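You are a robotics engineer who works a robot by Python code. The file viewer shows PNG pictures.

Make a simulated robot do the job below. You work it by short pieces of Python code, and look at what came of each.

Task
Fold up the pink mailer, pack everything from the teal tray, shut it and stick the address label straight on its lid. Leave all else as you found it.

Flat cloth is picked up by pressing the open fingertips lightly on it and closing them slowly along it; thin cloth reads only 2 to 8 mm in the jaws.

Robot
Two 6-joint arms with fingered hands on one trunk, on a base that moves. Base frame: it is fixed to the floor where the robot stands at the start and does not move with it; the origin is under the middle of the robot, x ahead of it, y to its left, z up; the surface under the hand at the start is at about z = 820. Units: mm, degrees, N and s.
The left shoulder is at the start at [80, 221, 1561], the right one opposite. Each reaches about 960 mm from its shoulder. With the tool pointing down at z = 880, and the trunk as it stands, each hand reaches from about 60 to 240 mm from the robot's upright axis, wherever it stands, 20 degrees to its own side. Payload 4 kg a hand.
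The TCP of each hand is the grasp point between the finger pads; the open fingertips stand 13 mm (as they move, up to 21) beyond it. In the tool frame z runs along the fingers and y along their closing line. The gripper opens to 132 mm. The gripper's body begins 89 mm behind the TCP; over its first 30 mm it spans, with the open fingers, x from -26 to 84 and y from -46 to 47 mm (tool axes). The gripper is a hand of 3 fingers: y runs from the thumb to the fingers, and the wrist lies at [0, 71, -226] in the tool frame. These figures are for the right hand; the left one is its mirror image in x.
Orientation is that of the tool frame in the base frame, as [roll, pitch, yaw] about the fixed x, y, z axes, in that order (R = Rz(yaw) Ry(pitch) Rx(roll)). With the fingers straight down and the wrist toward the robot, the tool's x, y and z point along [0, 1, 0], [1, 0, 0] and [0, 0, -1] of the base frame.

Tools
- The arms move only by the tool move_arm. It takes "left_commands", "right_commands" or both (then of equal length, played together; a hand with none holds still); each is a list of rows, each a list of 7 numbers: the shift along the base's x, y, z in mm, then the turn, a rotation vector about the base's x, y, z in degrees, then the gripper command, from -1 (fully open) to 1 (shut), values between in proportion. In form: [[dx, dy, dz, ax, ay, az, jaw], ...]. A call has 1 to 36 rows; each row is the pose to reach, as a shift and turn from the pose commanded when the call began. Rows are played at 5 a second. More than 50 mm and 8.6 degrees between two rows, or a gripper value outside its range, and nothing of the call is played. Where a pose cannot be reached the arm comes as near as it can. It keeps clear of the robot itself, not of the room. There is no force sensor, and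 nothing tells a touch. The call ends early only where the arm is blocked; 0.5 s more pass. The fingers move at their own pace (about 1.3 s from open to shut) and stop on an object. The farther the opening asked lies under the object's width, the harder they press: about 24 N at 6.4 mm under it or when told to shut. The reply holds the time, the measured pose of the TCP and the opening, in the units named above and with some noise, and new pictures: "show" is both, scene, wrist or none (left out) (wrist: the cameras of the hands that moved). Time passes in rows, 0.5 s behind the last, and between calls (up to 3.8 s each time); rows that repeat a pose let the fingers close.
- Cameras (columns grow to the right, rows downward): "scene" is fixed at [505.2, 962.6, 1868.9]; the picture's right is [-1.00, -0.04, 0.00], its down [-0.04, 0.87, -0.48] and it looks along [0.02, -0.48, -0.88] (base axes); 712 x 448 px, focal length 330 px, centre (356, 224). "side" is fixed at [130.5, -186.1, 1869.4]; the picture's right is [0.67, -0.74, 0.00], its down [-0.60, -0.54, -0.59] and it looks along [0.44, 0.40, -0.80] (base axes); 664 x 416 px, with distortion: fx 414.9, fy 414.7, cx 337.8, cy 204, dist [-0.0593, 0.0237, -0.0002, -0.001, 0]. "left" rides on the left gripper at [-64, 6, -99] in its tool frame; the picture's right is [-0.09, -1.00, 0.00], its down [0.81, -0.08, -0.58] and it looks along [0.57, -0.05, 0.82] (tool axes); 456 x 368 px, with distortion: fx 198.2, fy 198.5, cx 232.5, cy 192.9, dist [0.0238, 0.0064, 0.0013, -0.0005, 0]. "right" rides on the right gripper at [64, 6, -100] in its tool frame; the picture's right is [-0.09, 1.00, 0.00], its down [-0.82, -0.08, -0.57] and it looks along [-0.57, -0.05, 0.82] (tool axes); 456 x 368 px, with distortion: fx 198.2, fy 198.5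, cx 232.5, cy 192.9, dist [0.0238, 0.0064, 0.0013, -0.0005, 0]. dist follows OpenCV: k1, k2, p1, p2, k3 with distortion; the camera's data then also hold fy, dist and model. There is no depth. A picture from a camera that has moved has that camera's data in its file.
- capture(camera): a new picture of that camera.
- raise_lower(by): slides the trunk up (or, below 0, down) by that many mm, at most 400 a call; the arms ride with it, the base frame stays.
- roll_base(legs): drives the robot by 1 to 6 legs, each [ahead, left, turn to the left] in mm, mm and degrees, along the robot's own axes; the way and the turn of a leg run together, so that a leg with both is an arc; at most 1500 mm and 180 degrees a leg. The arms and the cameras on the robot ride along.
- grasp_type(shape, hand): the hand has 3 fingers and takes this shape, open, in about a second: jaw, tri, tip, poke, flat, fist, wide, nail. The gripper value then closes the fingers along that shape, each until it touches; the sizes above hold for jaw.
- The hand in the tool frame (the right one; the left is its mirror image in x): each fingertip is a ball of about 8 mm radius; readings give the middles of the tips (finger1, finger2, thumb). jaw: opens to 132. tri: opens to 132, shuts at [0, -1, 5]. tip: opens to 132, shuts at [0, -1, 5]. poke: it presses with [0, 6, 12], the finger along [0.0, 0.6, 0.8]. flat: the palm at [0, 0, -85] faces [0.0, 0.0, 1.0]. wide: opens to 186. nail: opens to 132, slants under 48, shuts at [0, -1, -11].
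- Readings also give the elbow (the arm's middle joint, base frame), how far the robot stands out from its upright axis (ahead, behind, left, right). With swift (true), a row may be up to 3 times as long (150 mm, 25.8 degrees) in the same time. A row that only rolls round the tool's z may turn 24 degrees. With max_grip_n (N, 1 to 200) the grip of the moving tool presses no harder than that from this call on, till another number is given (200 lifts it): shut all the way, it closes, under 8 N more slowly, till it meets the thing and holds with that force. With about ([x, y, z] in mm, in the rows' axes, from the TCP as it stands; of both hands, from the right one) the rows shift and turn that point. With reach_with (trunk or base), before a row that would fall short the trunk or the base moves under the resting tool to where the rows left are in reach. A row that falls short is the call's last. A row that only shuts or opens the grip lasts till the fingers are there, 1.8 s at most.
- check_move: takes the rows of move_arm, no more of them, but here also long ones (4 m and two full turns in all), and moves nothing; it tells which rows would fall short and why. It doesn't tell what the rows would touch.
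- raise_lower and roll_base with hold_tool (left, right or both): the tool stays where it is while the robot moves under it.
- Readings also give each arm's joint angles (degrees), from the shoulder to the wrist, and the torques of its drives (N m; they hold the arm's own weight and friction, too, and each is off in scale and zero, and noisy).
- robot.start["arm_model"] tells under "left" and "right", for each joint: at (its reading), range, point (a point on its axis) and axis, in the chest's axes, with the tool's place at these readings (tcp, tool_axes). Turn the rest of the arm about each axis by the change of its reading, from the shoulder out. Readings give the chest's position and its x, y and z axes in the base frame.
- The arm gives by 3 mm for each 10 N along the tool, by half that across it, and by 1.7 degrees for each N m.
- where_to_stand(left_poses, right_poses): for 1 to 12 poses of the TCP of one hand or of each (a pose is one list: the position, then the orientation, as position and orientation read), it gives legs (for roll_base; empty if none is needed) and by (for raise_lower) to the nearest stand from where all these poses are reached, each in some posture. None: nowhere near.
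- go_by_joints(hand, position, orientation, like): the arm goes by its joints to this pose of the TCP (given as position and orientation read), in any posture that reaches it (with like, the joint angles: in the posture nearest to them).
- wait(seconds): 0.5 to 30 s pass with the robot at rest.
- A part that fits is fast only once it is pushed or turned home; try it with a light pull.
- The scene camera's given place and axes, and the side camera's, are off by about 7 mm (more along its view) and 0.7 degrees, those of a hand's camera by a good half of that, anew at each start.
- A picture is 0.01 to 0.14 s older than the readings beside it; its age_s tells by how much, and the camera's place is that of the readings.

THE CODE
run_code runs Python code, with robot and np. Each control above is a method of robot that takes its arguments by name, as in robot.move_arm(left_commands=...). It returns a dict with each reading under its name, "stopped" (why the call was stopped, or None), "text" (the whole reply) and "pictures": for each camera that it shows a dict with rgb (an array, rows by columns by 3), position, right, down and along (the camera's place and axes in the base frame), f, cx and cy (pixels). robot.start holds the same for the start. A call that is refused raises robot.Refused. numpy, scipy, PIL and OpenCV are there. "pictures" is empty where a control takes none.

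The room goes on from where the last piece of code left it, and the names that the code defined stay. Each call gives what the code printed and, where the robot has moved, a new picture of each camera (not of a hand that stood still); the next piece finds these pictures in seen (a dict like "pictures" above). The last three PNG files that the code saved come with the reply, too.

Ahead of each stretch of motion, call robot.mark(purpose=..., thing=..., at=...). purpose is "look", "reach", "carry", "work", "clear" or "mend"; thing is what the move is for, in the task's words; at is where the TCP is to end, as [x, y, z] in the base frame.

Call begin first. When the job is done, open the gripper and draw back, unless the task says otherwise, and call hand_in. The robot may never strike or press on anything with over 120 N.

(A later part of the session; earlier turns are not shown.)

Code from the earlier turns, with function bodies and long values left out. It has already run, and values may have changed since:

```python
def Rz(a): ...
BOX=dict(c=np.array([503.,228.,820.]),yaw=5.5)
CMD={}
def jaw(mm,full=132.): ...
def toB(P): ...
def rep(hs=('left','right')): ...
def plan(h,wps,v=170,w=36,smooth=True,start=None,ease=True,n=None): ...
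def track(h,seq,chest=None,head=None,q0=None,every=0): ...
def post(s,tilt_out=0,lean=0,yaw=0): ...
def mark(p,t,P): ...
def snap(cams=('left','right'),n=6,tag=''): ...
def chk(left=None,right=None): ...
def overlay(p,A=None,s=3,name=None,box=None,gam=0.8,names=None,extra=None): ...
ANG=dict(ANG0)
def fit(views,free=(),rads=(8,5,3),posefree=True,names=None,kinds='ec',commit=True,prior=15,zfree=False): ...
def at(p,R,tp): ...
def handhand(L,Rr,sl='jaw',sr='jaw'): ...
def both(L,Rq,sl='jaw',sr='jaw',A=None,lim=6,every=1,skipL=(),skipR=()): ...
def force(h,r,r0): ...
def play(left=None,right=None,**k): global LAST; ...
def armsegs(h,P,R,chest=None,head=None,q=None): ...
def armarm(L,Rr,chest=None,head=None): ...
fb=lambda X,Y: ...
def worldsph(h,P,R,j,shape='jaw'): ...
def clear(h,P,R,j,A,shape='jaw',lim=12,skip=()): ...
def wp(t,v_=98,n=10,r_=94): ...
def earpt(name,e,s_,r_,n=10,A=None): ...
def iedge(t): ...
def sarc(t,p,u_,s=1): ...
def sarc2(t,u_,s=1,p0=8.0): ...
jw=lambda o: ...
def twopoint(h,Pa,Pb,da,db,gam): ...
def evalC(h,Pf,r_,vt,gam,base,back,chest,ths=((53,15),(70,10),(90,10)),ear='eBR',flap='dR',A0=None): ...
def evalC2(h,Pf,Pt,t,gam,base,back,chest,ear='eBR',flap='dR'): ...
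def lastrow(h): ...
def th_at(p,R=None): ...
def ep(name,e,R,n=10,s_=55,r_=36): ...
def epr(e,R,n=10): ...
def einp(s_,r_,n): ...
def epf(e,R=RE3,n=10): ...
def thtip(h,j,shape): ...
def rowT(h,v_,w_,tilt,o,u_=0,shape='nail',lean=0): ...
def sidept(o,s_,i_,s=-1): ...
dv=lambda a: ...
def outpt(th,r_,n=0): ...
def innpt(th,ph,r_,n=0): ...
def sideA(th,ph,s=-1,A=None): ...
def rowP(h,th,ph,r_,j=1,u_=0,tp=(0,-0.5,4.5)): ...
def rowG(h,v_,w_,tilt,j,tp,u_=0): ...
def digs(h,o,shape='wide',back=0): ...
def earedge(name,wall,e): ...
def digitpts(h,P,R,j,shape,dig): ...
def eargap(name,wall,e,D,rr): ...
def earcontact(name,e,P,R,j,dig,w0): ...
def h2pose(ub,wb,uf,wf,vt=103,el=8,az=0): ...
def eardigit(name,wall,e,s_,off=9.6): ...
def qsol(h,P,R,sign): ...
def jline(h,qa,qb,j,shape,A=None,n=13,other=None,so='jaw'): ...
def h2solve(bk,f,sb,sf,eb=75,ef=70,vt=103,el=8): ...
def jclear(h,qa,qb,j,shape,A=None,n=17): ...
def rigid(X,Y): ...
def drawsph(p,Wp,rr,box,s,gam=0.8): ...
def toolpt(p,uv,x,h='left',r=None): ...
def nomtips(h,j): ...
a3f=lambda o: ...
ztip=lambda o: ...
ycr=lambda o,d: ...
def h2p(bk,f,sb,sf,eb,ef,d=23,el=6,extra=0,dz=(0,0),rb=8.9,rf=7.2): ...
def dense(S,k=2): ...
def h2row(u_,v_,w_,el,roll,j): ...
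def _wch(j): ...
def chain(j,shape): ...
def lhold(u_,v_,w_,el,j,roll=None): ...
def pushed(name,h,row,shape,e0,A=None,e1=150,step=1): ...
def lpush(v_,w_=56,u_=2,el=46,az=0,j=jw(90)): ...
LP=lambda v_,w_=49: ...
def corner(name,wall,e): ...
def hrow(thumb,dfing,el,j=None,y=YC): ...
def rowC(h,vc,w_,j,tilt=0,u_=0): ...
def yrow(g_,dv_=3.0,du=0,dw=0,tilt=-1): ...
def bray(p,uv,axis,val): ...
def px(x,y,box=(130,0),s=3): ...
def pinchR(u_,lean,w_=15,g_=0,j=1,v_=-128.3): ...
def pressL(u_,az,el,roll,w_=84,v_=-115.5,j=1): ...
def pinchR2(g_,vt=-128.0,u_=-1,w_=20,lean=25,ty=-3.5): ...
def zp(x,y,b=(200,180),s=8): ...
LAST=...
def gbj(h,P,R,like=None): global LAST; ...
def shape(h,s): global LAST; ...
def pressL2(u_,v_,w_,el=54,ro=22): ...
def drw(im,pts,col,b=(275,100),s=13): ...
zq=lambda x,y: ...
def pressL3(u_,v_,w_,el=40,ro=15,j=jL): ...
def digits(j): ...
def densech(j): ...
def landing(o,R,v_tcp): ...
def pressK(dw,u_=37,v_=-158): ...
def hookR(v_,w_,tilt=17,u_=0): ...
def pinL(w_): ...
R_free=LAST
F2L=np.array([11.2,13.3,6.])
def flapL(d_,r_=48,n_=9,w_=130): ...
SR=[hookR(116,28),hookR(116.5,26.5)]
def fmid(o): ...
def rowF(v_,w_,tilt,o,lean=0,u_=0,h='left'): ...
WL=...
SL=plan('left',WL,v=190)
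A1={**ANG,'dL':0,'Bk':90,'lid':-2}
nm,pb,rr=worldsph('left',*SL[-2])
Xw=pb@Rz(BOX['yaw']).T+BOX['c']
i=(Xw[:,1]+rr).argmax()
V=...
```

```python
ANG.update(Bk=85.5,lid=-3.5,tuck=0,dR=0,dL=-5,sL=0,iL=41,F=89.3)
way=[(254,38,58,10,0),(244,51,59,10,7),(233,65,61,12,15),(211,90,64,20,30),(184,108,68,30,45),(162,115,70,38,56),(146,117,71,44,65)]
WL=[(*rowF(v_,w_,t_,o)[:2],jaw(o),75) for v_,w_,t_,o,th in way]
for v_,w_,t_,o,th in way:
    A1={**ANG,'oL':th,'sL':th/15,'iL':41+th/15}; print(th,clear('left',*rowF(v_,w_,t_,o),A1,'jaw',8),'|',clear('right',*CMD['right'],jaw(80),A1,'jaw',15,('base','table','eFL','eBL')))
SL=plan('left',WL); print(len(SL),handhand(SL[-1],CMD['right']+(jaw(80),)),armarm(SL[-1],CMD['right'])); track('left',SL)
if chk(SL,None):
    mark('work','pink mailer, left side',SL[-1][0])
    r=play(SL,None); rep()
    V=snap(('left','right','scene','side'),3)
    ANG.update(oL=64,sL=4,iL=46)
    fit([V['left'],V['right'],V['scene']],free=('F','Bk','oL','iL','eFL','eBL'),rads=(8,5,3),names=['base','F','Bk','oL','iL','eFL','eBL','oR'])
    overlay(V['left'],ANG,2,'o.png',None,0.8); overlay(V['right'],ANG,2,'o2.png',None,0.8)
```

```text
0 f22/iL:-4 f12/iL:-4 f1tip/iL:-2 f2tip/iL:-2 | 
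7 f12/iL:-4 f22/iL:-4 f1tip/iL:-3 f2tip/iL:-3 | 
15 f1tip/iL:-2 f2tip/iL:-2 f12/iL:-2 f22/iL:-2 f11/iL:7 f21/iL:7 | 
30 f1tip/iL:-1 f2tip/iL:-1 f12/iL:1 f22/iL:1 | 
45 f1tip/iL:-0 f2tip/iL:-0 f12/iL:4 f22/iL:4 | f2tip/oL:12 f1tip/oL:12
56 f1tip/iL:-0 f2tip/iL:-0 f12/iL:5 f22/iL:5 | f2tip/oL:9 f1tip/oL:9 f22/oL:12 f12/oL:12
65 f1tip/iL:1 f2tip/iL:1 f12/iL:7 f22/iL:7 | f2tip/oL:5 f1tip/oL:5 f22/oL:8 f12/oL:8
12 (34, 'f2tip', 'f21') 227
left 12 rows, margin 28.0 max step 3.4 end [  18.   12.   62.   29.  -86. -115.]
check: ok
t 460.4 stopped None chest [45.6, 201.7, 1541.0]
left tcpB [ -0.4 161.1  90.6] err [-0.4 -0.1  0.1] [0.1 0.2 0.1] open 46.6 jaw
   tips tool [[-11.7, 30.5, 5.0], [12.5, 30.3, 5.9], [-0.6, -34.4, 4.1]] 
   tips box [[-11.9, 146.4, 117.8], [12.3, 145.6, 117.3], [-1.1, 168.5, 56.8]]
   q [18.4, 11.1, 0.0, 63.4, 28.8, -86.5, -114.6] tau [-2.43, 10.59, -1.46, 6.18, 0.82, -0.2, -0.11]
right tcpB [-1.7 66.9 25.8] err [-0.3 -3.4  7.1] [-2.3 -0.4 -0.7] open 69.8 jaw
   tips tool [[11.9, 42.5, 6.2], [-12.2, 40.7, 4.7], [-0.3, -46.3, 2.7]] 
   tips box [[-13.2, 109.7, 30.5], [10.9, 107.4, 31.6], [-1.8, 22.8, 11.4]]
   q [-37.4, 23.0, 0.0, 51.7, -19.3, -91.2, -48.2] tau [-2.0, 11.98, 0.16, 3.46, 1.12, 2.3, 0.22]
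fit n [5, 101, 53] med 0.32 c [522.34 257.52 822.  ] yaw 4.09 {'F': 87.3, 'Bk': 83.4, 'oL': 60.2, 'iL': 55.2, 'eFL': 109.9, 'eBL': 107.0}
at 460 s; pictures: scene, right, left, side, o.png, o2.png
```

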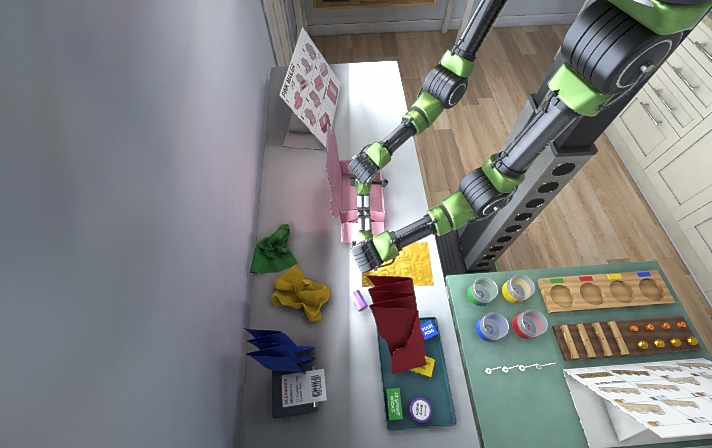

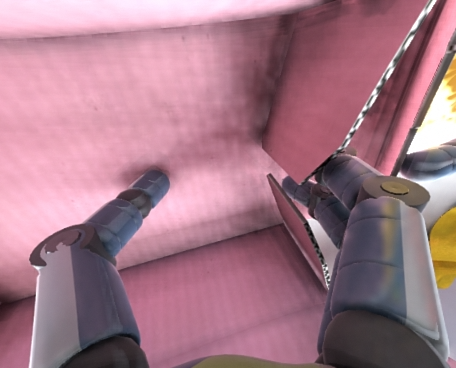

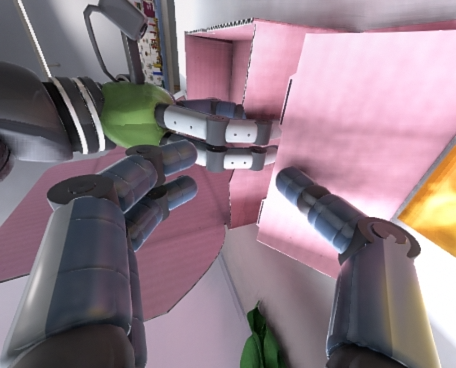

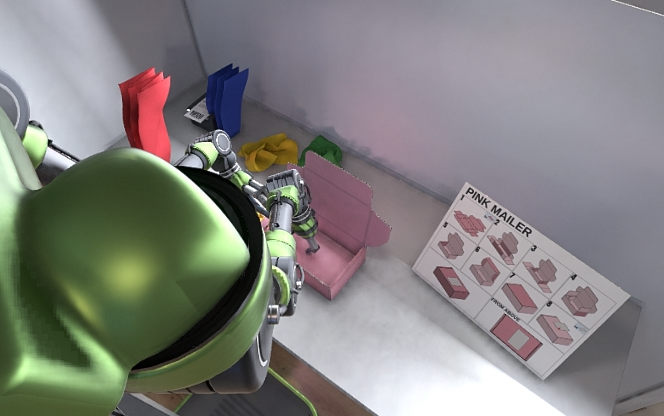

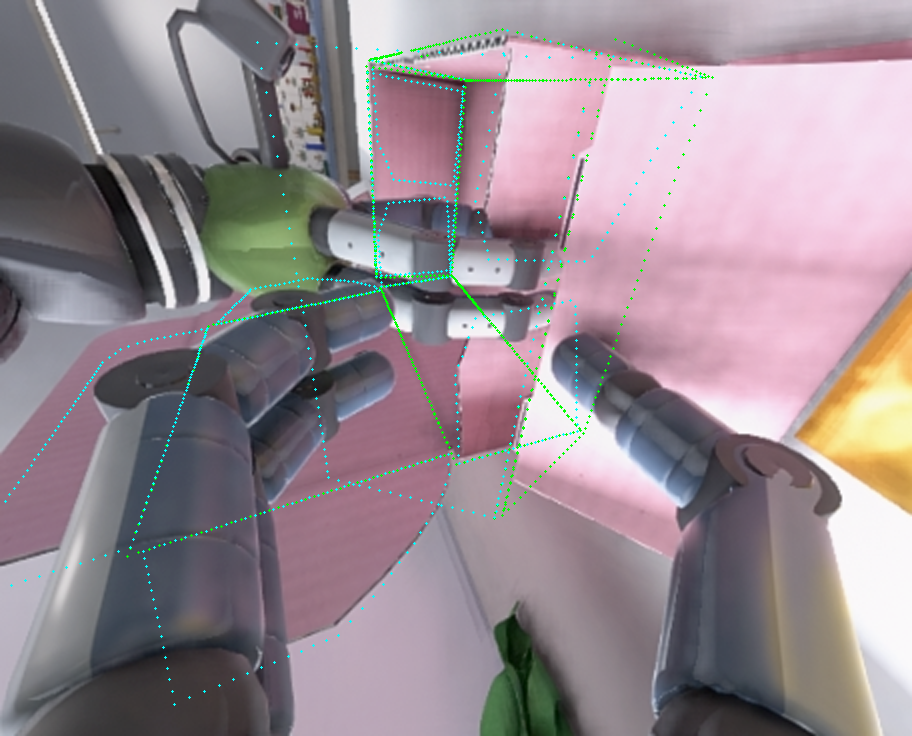

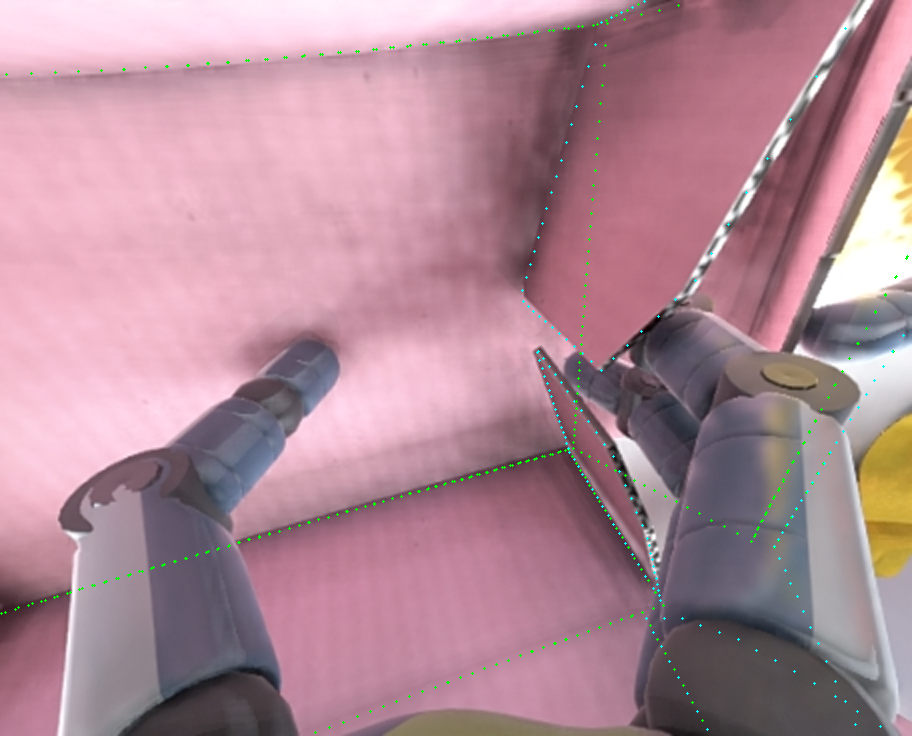

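```python
BOX.update(c=np.array([520.95,255.3,822.]),yaw=4.24); ANG.update(F=89,Bk=85.5)
V=snap(('left','right','scene'),5)
for o0,i0 in ((0,120),(10,115),(20,105)):
    ANG.update(oL=o0,sL=i0*0.35,iL=i0*0.65)
    fit([V['left'],V['right'],V['scene']],free=('oL','iL','sL'),rads=(10,6,3),names=['base','F','Bk','oL','iL','eFL','eBL','oR'],commit=False,prior=30)
ANG.update(oL=5,sL=45,iL=75)
fit([V['left'],V['right'],V['scene']],free=('F','Bk','oL','iL','sL','eFL','eBL'),rads=(10,6,3),names=['base','F','Bk','oL','iL','eFL','eBL','oR'],prior=30)
overlay(V['left'],ANG,2,'o.png',None,0.8); overlay(V['right'],ANG,3,'o2.png',(230,0,456,300),0.8); overlay(V['scene'],ANG,7,'o3.png',(320,180,440,295),1.1)
```

```text
fit n [96, 96, 61] med 0.43 c [523.46 256.52 822.  ] yaw 4.10 {'oL': 4.2, 'iL': 77.1, 'sL': 54.1}
fit n [92, 65, 73] med 0.47 c [523.67 252.36 822.  ] yaw 4.18 {'oL': 0.9, 'iL': 72.9, 'sL': 24.4}
fit n [12, 72, 58] med 0.53 c [523.08 254.16 822.  ] yaw 4.10 {'oL': 75.4, 'iL': 8.3, 'sL': 0.2}
fit n [88, 76, 60] med 0.37 c [522.71 256.24 822.  ] yaw 4.33 {'F': 90.5, 'Bk': 84.9, 'oL': 6.7, 'iL': 57.6, 'sL': 73.9, 'eFL': 107.8, 'eBL': 106.8}
at 460 s; pictures: o.png, o2.png, o3.png
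```

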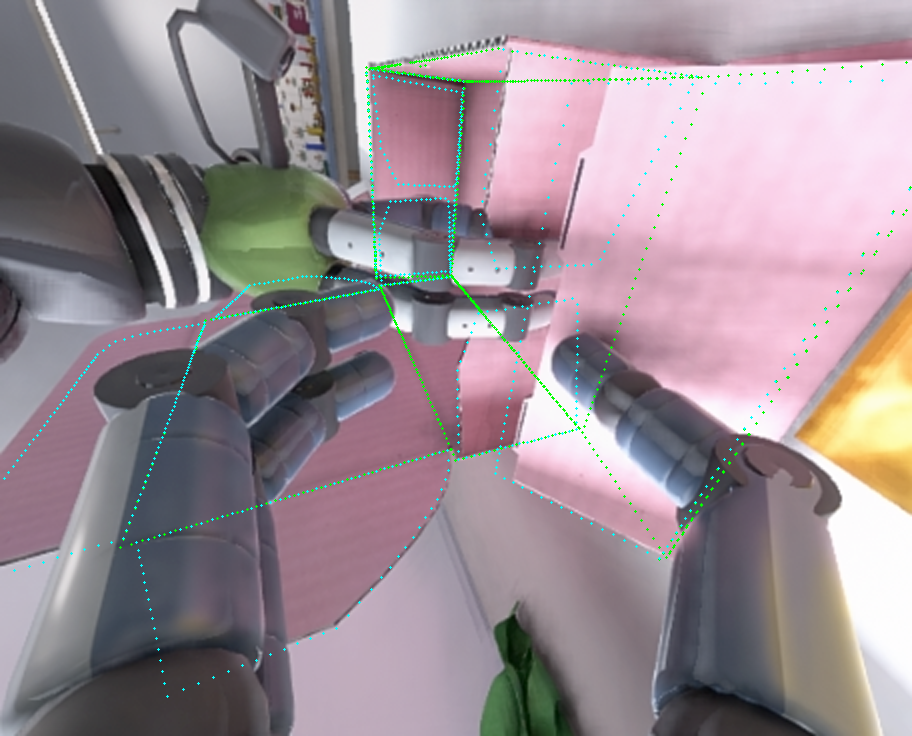

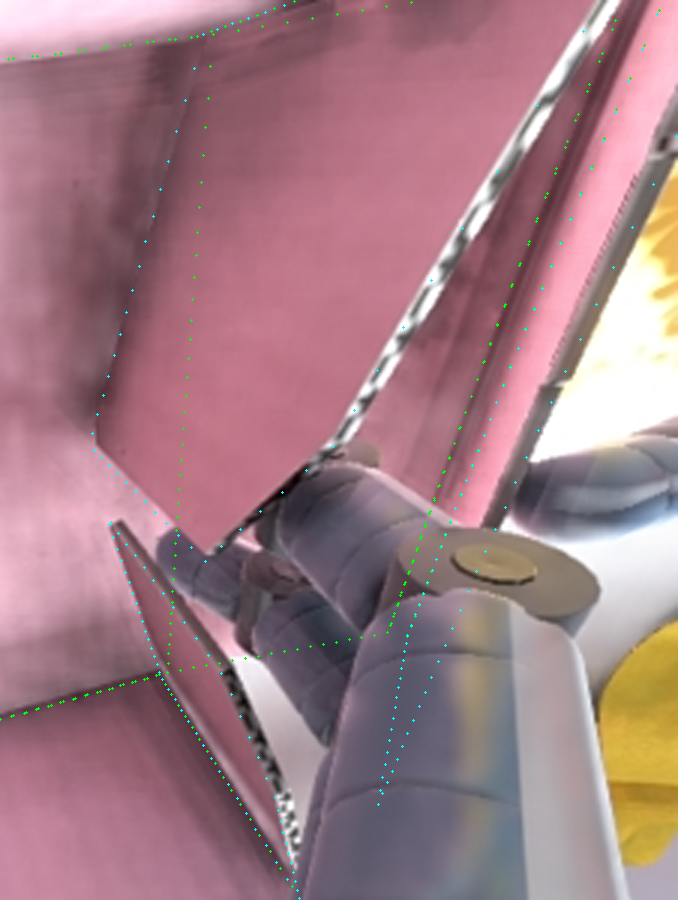

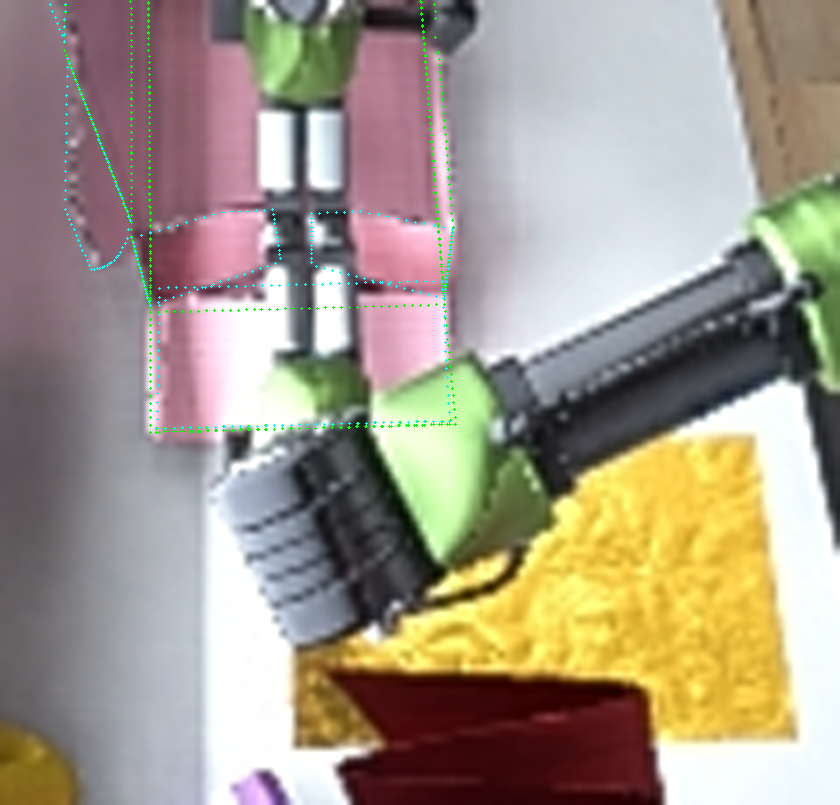

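```python
WL=[(*rowT('left',200,58,68,44,shape='jaw')[:2],None),(*rowT('left',240,50,60,44,shape='jaw')[:2],None)]
SL=plan('left',WL,v=110)
if chk(SL,None):
    mark('mend','pink mailer, left side',SL[-1][0])
    r=play(SL,None); rep()
    V=snap(('left','right','scene'),4)
    for t0_ in (70,85,100,115):
        ANG.update(oL=1,sL=t0_*0.4,iL=t0_*0.6)
        fit([V['left'],V['right'],V['scene']],free=('oL','iL'),rads=(10,6,3),names=['base','F','Bk','oL','iL','eFL','eBL','oR'],commit=False,prior=30)
```

```text
check: ok
t 461.9 stopped None chest [45.4, 202.1, 1541.0]
left tcpB [ -0.5 228.3  78.2] err [-0.5  0.4 -0.6] [-0.   0.2 -0. ] open 43.5 jaw
   tips tool [[-11.7, 30.5, 5.0], [12.5, 30.3, 5.9], [0.5, -31.1, 3.2]] 
   tips box [[-12.1, 208.8, 102.2], [12.1, 208.1, 101.4], [-0.1, 241.1, 49.7]]
   q [22.9, 12.6, 0.0, 65.0, 18.1, -86.5, -116.7] tau [-1.32, 11.84, -1.62, 6.77, 0.35, -0.24, -0.15]
right tcpB [-2.7 65.7 26.9] err [ 0.5 -3.2  8.2] [-2.1 -0.2 -0.7] open 77.5 jaw
   tips tool [[12.1, 46.9, 6.0], [-11.6, 47.8, 4.9], [-0.2, -48.1, 3.1]] 
   tips box [[-14.2, 112.7, 33.1], [9.5, 113.1, 34.5], [-2.9, 20.1, 11.5]]
   q [-37.4, 23.1, 0.0, 51.7, -19.1, -91.1, -48.2] tau [-0.31, 11.53, 0.24, 2.98, 0.39, 2.01, 0.26]
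fit n [47, 63, 87] med 0.49 c [523.11 254.33 822.  ] yaw 4.31 {'oL': 19.4, 'iL': -6.2}
fit n [46, 83, 97] med 0.48 c [522.84 257.15 822.  ] yaw 4.27 {'oL': 21.3, 'iL': 5.9}
fit n [27, 87, 94] med 0.52 c [522.84 257.72 822.  ] yaw 4.22 {'oL': 57.2, 'iL': -18.8}
fit n [31, 86, 94] med 0.62 c [523.05 258.07 822.  ] yaw 4.41 {'oL': 34.8, 'iL': -21.1}
at 462 s; pictures: scene, right, left, side
```

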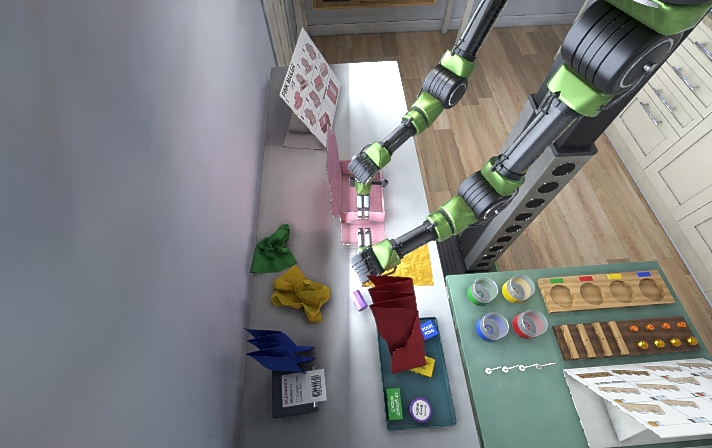

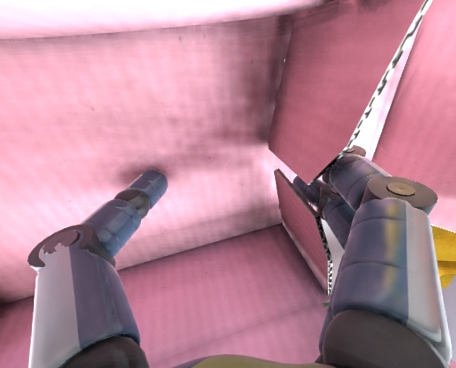

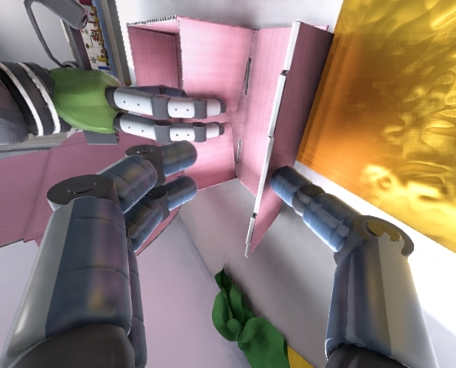

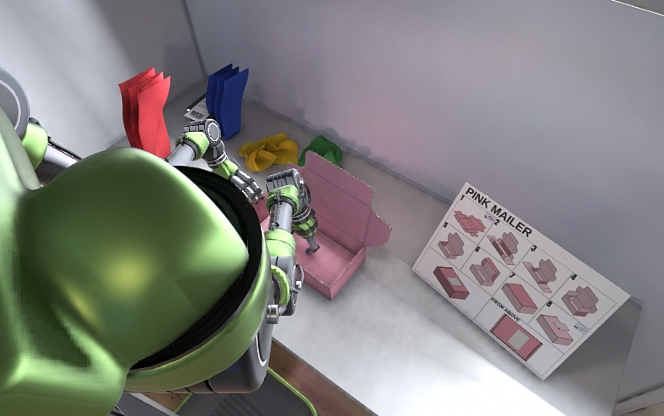

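```python
p=V['left']
print('edge front',bray(p,(297,22),0,-71),'edge back',bray(p,(247,255),0,71),'fold front',bray(p,(333,33),0,-74))
ANG.update(oL=3,sL=22,iL=42,eFL=102,eBL=100)
fit([V['left'],V['right'],V['scene']],free=('oL','iL','sL','eFL','eBL','F','Bk'),rads=(10,6,3),names=['base','F','Bk','oL','iL','eFL','eBL','oR'],prior=30)
overlay(V['left'],ANG,3,'o.png',(150,0,400,300),0.8)
```

```text
edge front [-71.  262.5  88.1] edge back [ 71.  230.9  57.9] fold front [-74.  236.1  41.8]
fit n [63, 100, 91] med 0.50 c [522.58 255.91 822.  ] yaw 4.40 {'oL': 2.4, 'iL': 53.1, 'sL': 15.7, 'eFL': 100.9, 'eBL': 100.0, 'F': 92.1, 'Bk': 84.2}
at 462 s; pictures: o.png
```

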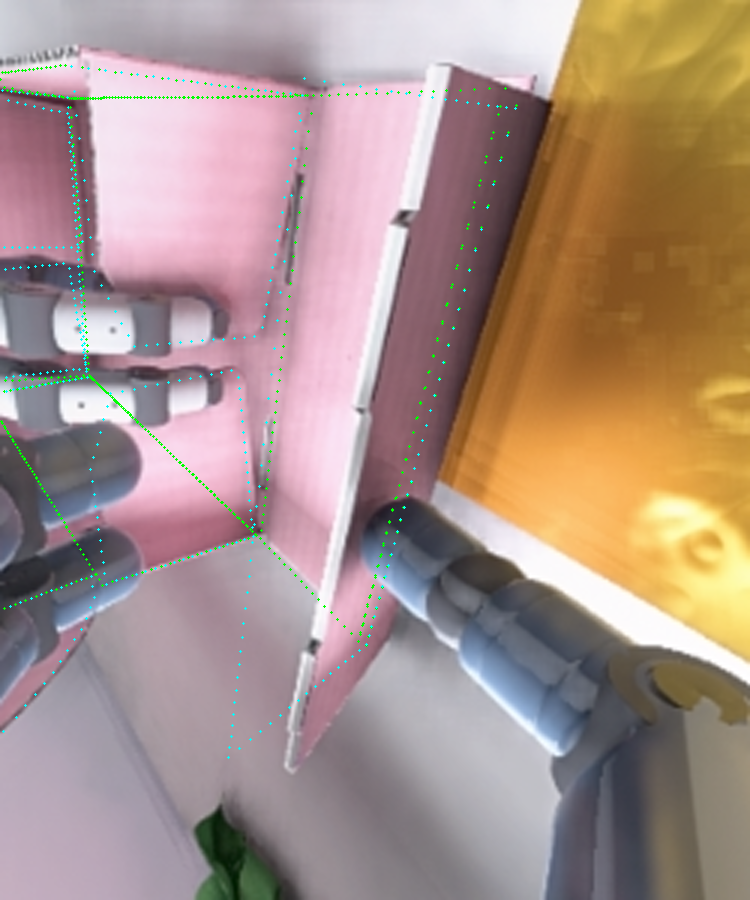

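```python
def thp(o): return np.array([0,np.interp(o,[10,44,80,131],[-13.8,-31.1,-48.5,-69.4]),np.interp(o,[10,44,80,131],[4.2,3.5,4.3,6.9])])
def rowTh(v_,w_,tilt,o,lean=0,u_=0,h='left'):
    s=1 if h=='left' else -1; return (*at([u_,s*v_,w_],post(s,tilt,lean,90),thp(o)),jaw(o))
ANG.update(oL=0,sL=22,iL=39,F=89.5,Bk=85.3)
way=[(243,32,62,80,0,120),(229,12.5,66,110,0,100),(206,11.2,68,110,2,70),(192,11.5,68,110,13,60),(185,15,69,110,21,60),(181,25,70,110,30,70),(171.5,38,72,110,45,70),(159.5,48,72,110,60,70),(151,52,72,110,69,60)]
WL=[(*rowTh(v_,w_,t_,o)[:2],jaw(o),sp) for v_,w_,t_,o,th,sp in way]
Rh=CMD['right']+(jaw(80),)
for v_,w_,t_,o,th,sp in way:
    A1={**ANG,'oL':th}; print(th,clear('left',*rowTh(v_,w_,t_,o),A1,'jaw',8),'|',clear('right',*Rh,A1,'jaw',12,('base','table','eFL','eBL')),handhand(rowTh(v_,w_,t_,o),Rh))
SL=plan('left',WL); print(len(SL),armarm(SL[-1],Rh)); track('left',SL)
if chk(SL,None):
    mark('work','pink mailer, left side',SL[-1][0])
    r=play(SL,None); rep()
    V=snap(('left','right','scene'),3)
    ANG.update(oL=68)
    fit([V['left'],V['right'],V['scene']],free=('F','Bk','oL','iL','eFL','eBL'),rads=(8,5,3),names=['base','F','Bk','oL','iL','eFL','eBL','oR'])
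    overlay(V['left'],ANG,2,'o.png',None,0.8); overlay(V['right'],ANG,2,'o2.png',None,0.8)
```

```text
0  |  (79, 'f1tip', 'f11')
0 thtip/table:2 th2/table:4 |  (67, 'f1tip', 'f11')
2 thtip/iL:-3 thtip/sL:0 th2/iL:0 thtip/table:1 th2/table:3 th2/sL:5 thtip/oL:7 |  (51, 'f1tip', 'f11')
13 thtip/oL:-1 thtip/sL:-1 th2/sL:-0 th2/oL:0 th2/iL:1 thtip/table:1 th2/table:3 thtip/iL:4 |  (41, 'f1tip', 'f10')
21 th2/oL:4 th2/sL:4 thtip/oL:4 thtip/table:5 thtip/sL:6 th2/iL:6 th2/table:6 |  (40, 'f1tip', 'f10')
30 thtip/oL:4 th2/oL:4 th2/sL:5 thtip/sL:7 |  (45, 'f1tip', 'f10')
45 thtip/oL:4 th2/oL:7 |  (43, 'thtip', 'f22')
60 thtip/oL:5 | f1tip/oL:8 f2tip/oL:8 f12/oL:11 f22/oL:11 (31, 'thtip', 'f22')
69 thtip/oL:4 | f1tip/oL:5 f2tip/oL:5 f12/oL:7 f22/oL:7 (23, 'thtip', 'f22')
12 203
left 12 rows, margin 26.5 max step 3.1 end [  16.   10.   68.   30.  -88. -111.]
check: ok
t 464.8 stopped None chest [46.7, 203.7, 1542.0]
left tcpB [  2.  140.9 113.9] err [2.  3.2 2.3] [ 1.2 -0.3  0.3] open 103.6 jaw
   tips tool [[-12.1, 62.9, 4.0], [11.4, 62.9, 4.7], [0.0, -48.1, 6.7]] 
   tips box [[-10.3, 116.4, 171.9], [13.2, 115.9, 171.8], [2.3, 150.4, 66.3]]
   q [16.0, 8.6, 0.0, 71.0, 29.4, -89.2, -110.1] tau [-5.02, 5.48, -1.65, 2.46, 0.97, -0.64, -0.25]
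right tcpB [-2.  67.8 25.8] err [ 1.  -1.4  7.1] [-1.7 -0.4 -0.3] open 68.6 jaw
   tips tool [[11.8, 42.9, 5.2], [-12.5, 43.0, 5.1], [0.1, -43.7, 3.0]] 
   tips box [[-13.6, 110.7, 32.0], [10.7, 110.6, 32.3], [-2.2, 26.5, 11.4]]
   q [-37.2, 22.8, 0.0, 52.0, -19.2, -90.5, -48.6] tau [-2.75, 9.9, 0.52, 2.99, 1.48, 1.29, 0.0]
fit n [17, 42, 50] med 0.18 c [523.02 251.7  822.  ] yaw 3.58 {'F': 88.3, 'Bk': 87.0, 'oL': 61.4, 'iL': 30.3, 'eFL': 103.4, 'eBL': 97.3}
at 466 s; pictures: scene, left, side, o.png, o2.png
```

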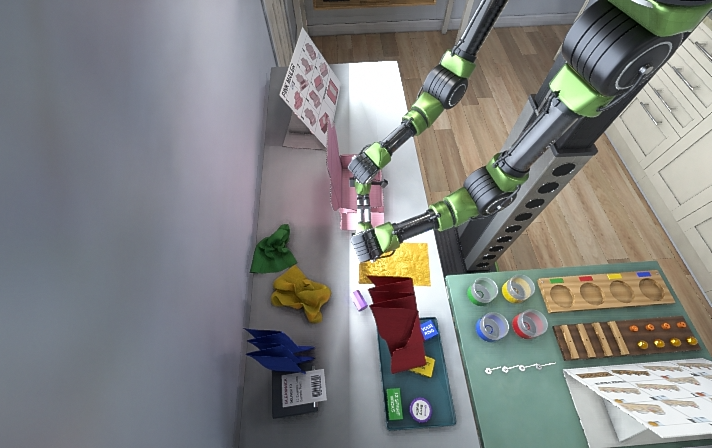

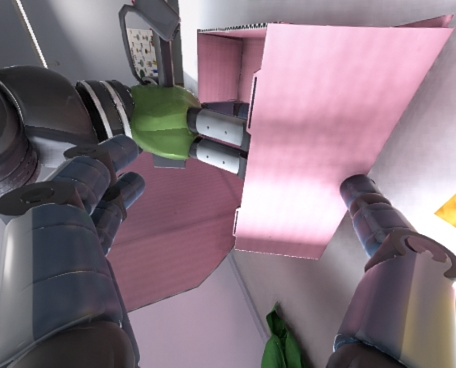

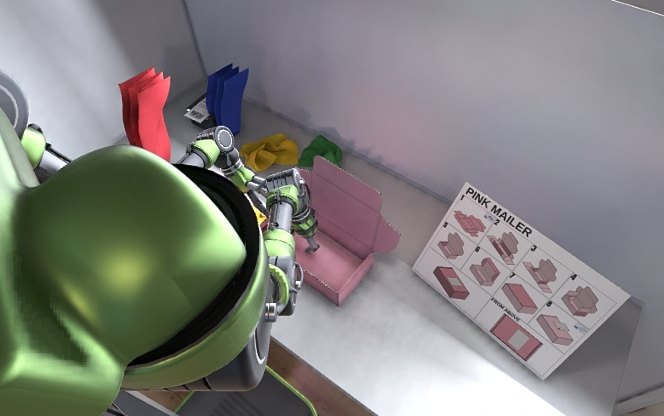

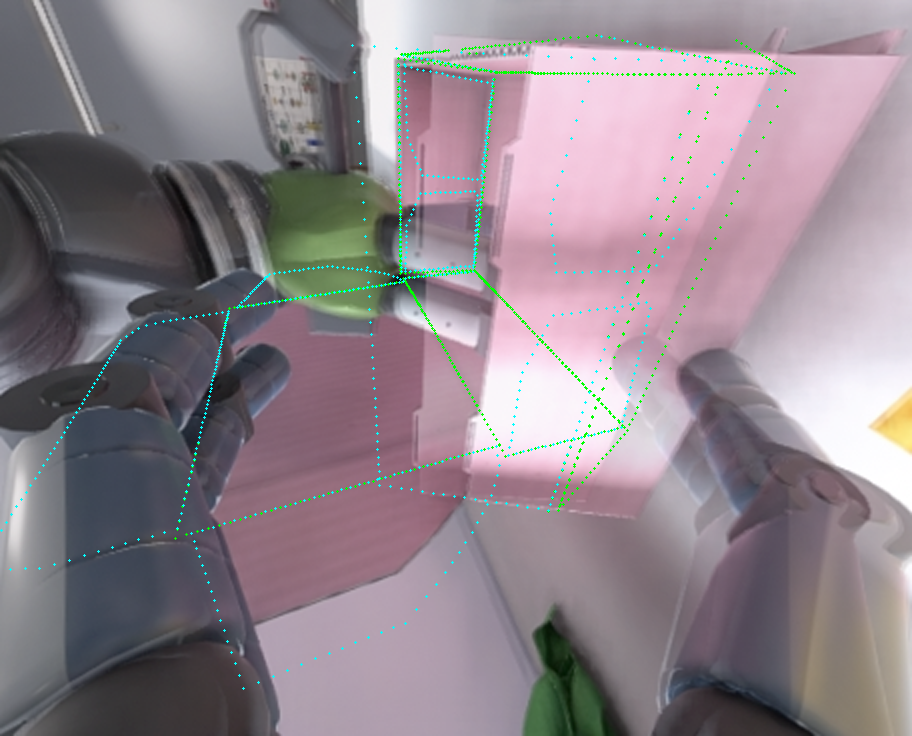

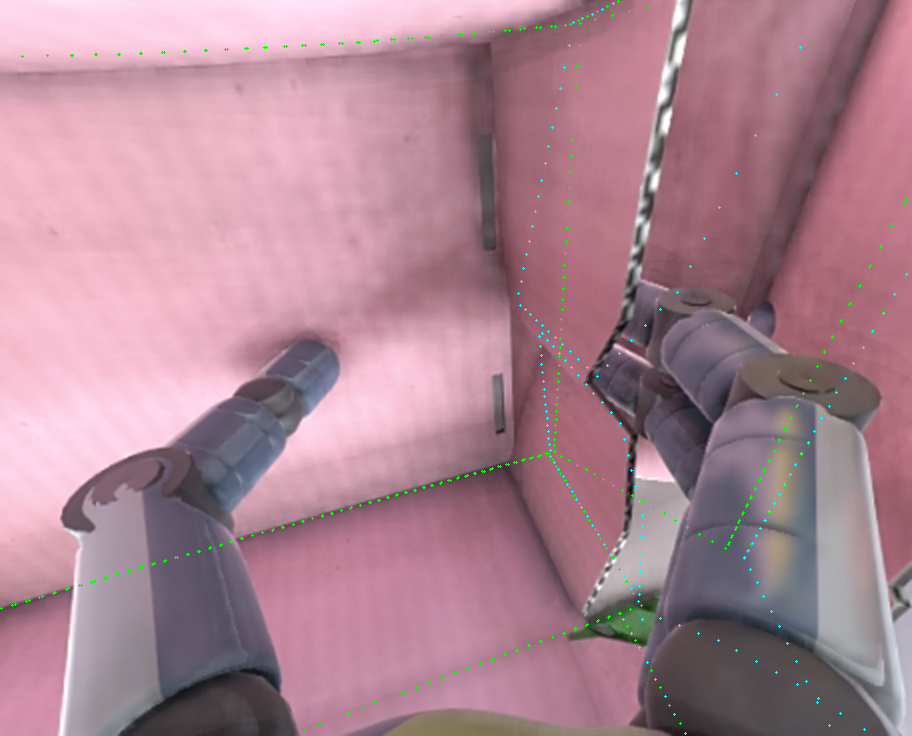

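```python
V=snap(('left','right','scene','side'),4)
c0=np.array([522.6,255.9,822.]); BOX.update(c=c0+Rz(4.3)@[0,-22,0],yaw=4.0)
ANG.update(oL=45,eFL=86,eBL=86,F=89,Bk=86,sL=22,iL=39)
fit([V['right'],V['scene'],V['side']],free=('F','Bk','lid'),rads=(10,6,3),names=['base','F','Bk','oR','lid','tuck','dR'])
p=V['left']; print('edge back',bray(p,(235,250),0,71),'fold back',bray(p,(318,259),0,74))
```

```text
fit n [76, 32, 215] med 0.20 c [524.58 230.08 822.  ] yaw 3.77 {'F': 90.3, 'Bk': 86.0, 'lid': -2.7}
edge back [ 71.  164.8 102.9] fold back [ 74.  190.6  35. ]
at 466 s; pictures: none, as the robot has not moved
```

```python
ANG.update(oL=24,sL=36,iL=50)
fit([V['left'],V['right'],V['scene']],free=('oL','iL','sL','eFL','eBL'),rads=(8,5,3),names=['base','F','Bk','oL','iL','eFL','eBL','oR'],prior=30)
overlay(V['left'],ANG,2,'o.png',None,0.8); overlay(V['right'],ANG,2,'o2.png',None,0.8); overlay(V['scene'],ANG,7,'o3.png',(320,130,440,295),1.1)
r=robot.wait(seconds=0.5); LAST=r; rep()
```

```text
fit n [78, 92, 54] med 0.47 c [525.75 230.79 822.  ] yaw 3.85 {'oL': 29.1, 'iL': 65.4, 'sL': 16.7, 'eFL': 88.7, 'eBL': 78.2}
t 466.2 stopped None chest [45.2, 204.6, 1541.5]
left tcpB [ -0.8 169.5 113.3] err [2.  6.5 1.7] [ 1.6 -0.3  0.3] open 109.2 jaw
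   tips tool [[-12.1, 62.9, 4.0], [11.4, 62.9, 4.7], [0.6, -66.4, 2.5]] 
   tips box [[-12.9, 144.5, 171.1], [10.6, 144.2, 171.1], [-0.0, 189.5, 49.9]]
   q [16.0, 8.6, 0.0, 71.2, 28.9, -89.1, -109.9] tau [-6.06, 5.9, -1.45, 2.96, 1.77, -0.63, -0.18]
right tcpB [-3.6 94.  28. ] err [ 1.4 -0.5  9.3] [-1.9 -0.4 -0.4] open 79.1 jaw
   tips tool [[11.9, 47.5, 5.6], [-11.8, 48.6, 4.7], [0.3, -48.0, 4.3]] 
   tips box [[-15.7, 141.3, 34.9], [8.0, 142.1, 36.2], [-3.7, 48.7, 11.3]]
   q [-37.3, 23.0, 0.0, 51.9, -19.2, -90.9, -48.5] tau [-0.17, 7.7, 0.29, 0.82, 0.42, 0.81, 0.17]
at 467 s; pictures: scene, right, left, side, o.png, o2.png, o3.png
```

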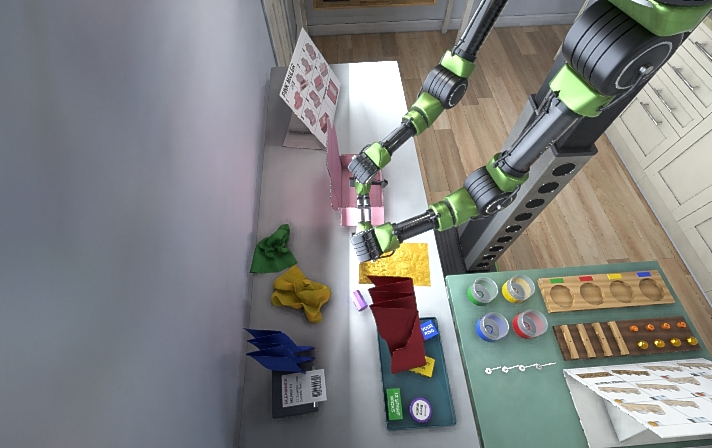

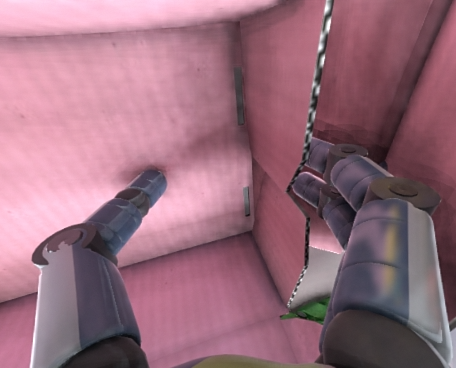

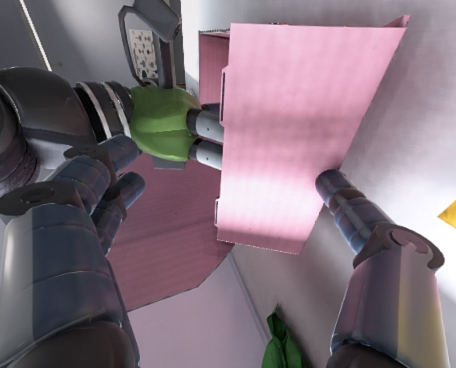

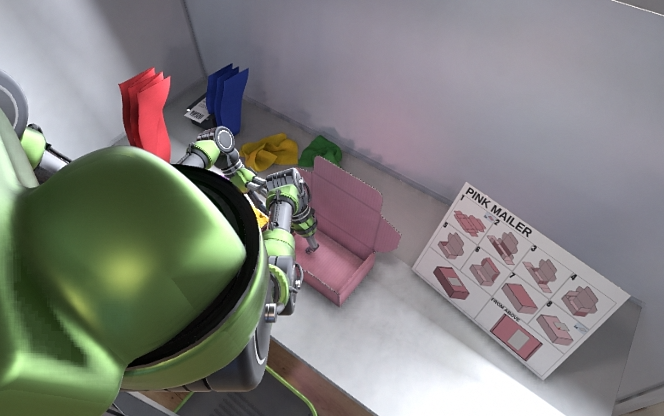

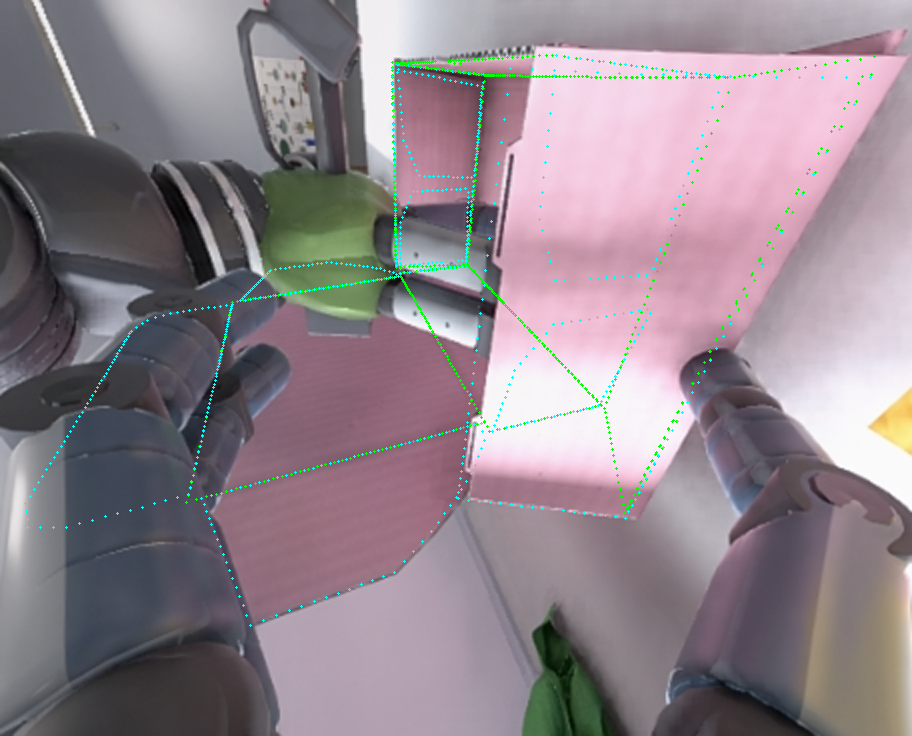

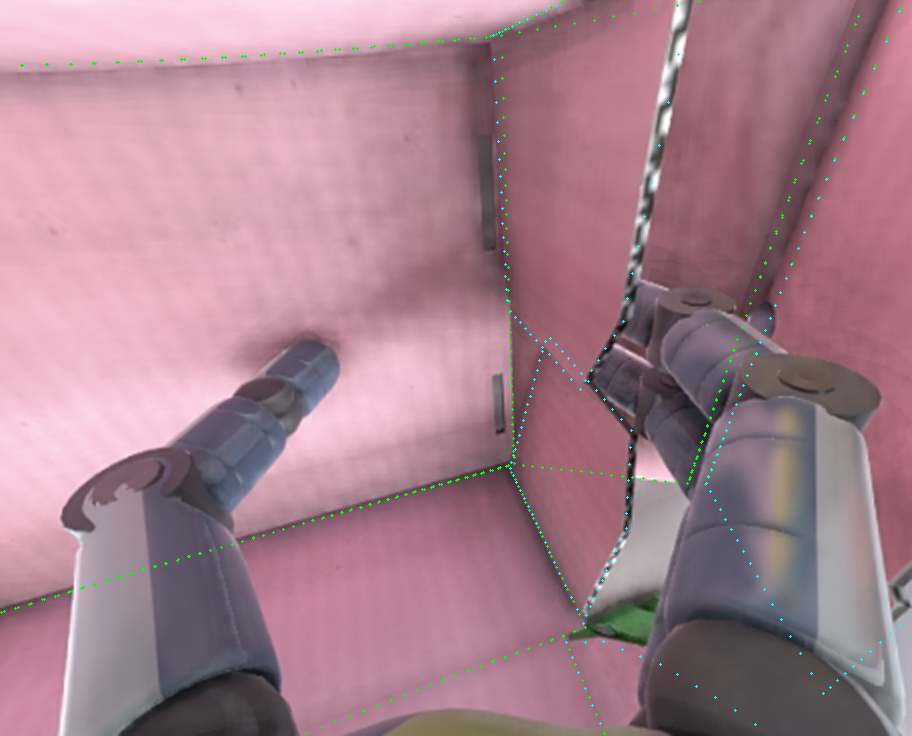

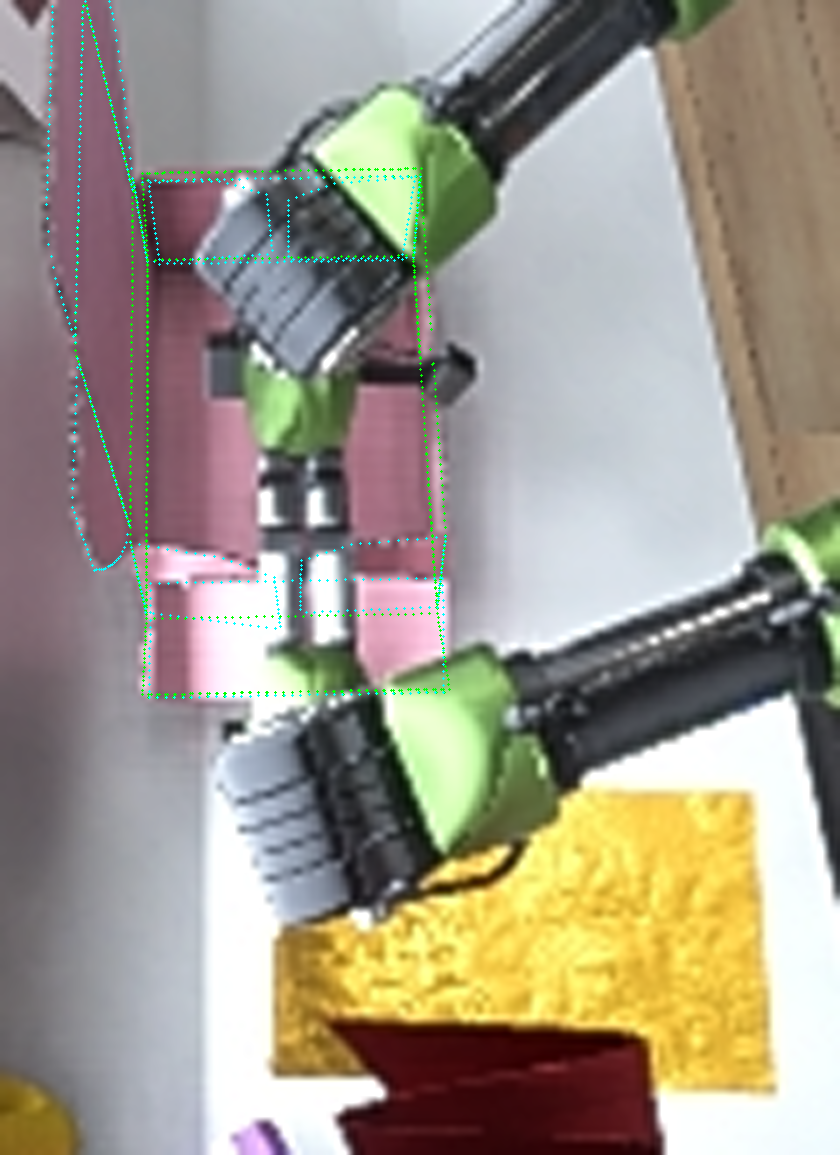

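```python
print(toB(CMD['left'][0]+CMD['left'][1]@thp(110)))
WL=[(*rowTh(196,47,71,110)[:2],None,70),(*rowTh(209,34,70,110)[:2],None,80),(*rowTh(206,15,68,110)[:2],None,80)]
SL=plan('left',WL)
if chk(SL,None):
    mark('mend','pink mailer, left side',SL[-1][0])
    r=play(SL,None); rep()
    V=snap(('left','right','scene','side'),4)
    ANG.update(oL=18,sL=20,iL=42,eFL=84,eBL=84)
    fit([V['left'],V['right'],V['scene']],free=('oL','iL','sL','eFL','eBL','F','Bk'),rads=(8,5,3),names=['base','F','Bk','oL','iL','eFL','eBL','oR'],prior=30)
    overlay(V['left'],ANG,2,'o.png',None,0.8); overlay(V['right'],ANG,2,'o2.png',None,0.8)
```

```text
[ -2.93 176.27  52.  ]
check: ok
t 468.1 stopped None chest [45.9, 202.8, 1542.1]
left tcpB [  0.5 187.8  73.6] err [ 0.5 -0.8  0. ] [-0.4 -0.  -0.1] open 109.7 jaw
   tips tool [[-12.1, 62.9, 4.0], [11.4, 62.9, 4.7], [0.2, -64.1, 3.8]] 
   tips box [[-11.7, 161.0, 130.6], [11.8, 160.2, 130.4], [0.7, 207.9, 12.6]]
   q [17.6, 12.6, 0.0, 59.8, 26.7, -83.4, -115.3] tau [-1.67, 11.49, -1.54, 6.3, 0.48, -0.17, -0.09]
right tcpB [-3.4 94.  27.8] err [ 1.6 -0.5  9.1] [-1.7 -0.4 -0.4] open 79.0 jaw
   tips tool [[11.9, 47.5, 5.6], [-11.8, 48.6, 4.7], [0.8, -49.5, 4.2]] 
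   tips box [[-15.5, 141.2, 34.9], [8.2, 142.1, 36.2], [-4.0, 47.3, 10.7]]
   q [-37.4, 23.1, 0.0, 51.9, -19.1, -90.8, -48.4] tau [0.53, 7.66, 0.28, 0.54, -0.05, 0.66, 0.12]
fit n [40, 87, 63] med 0.32 c [525.92 230.4  822.  ] yaw 4.06 {'oL': 21.0, 'iL': 46.3, 'sL': 14.9, 'eFL': 76.2, 'eBL': 73.2, 'F': 90.2, 'Bk': 76.9}
at 468 s; pictures: scene, left, side, o.png, o2.png
```

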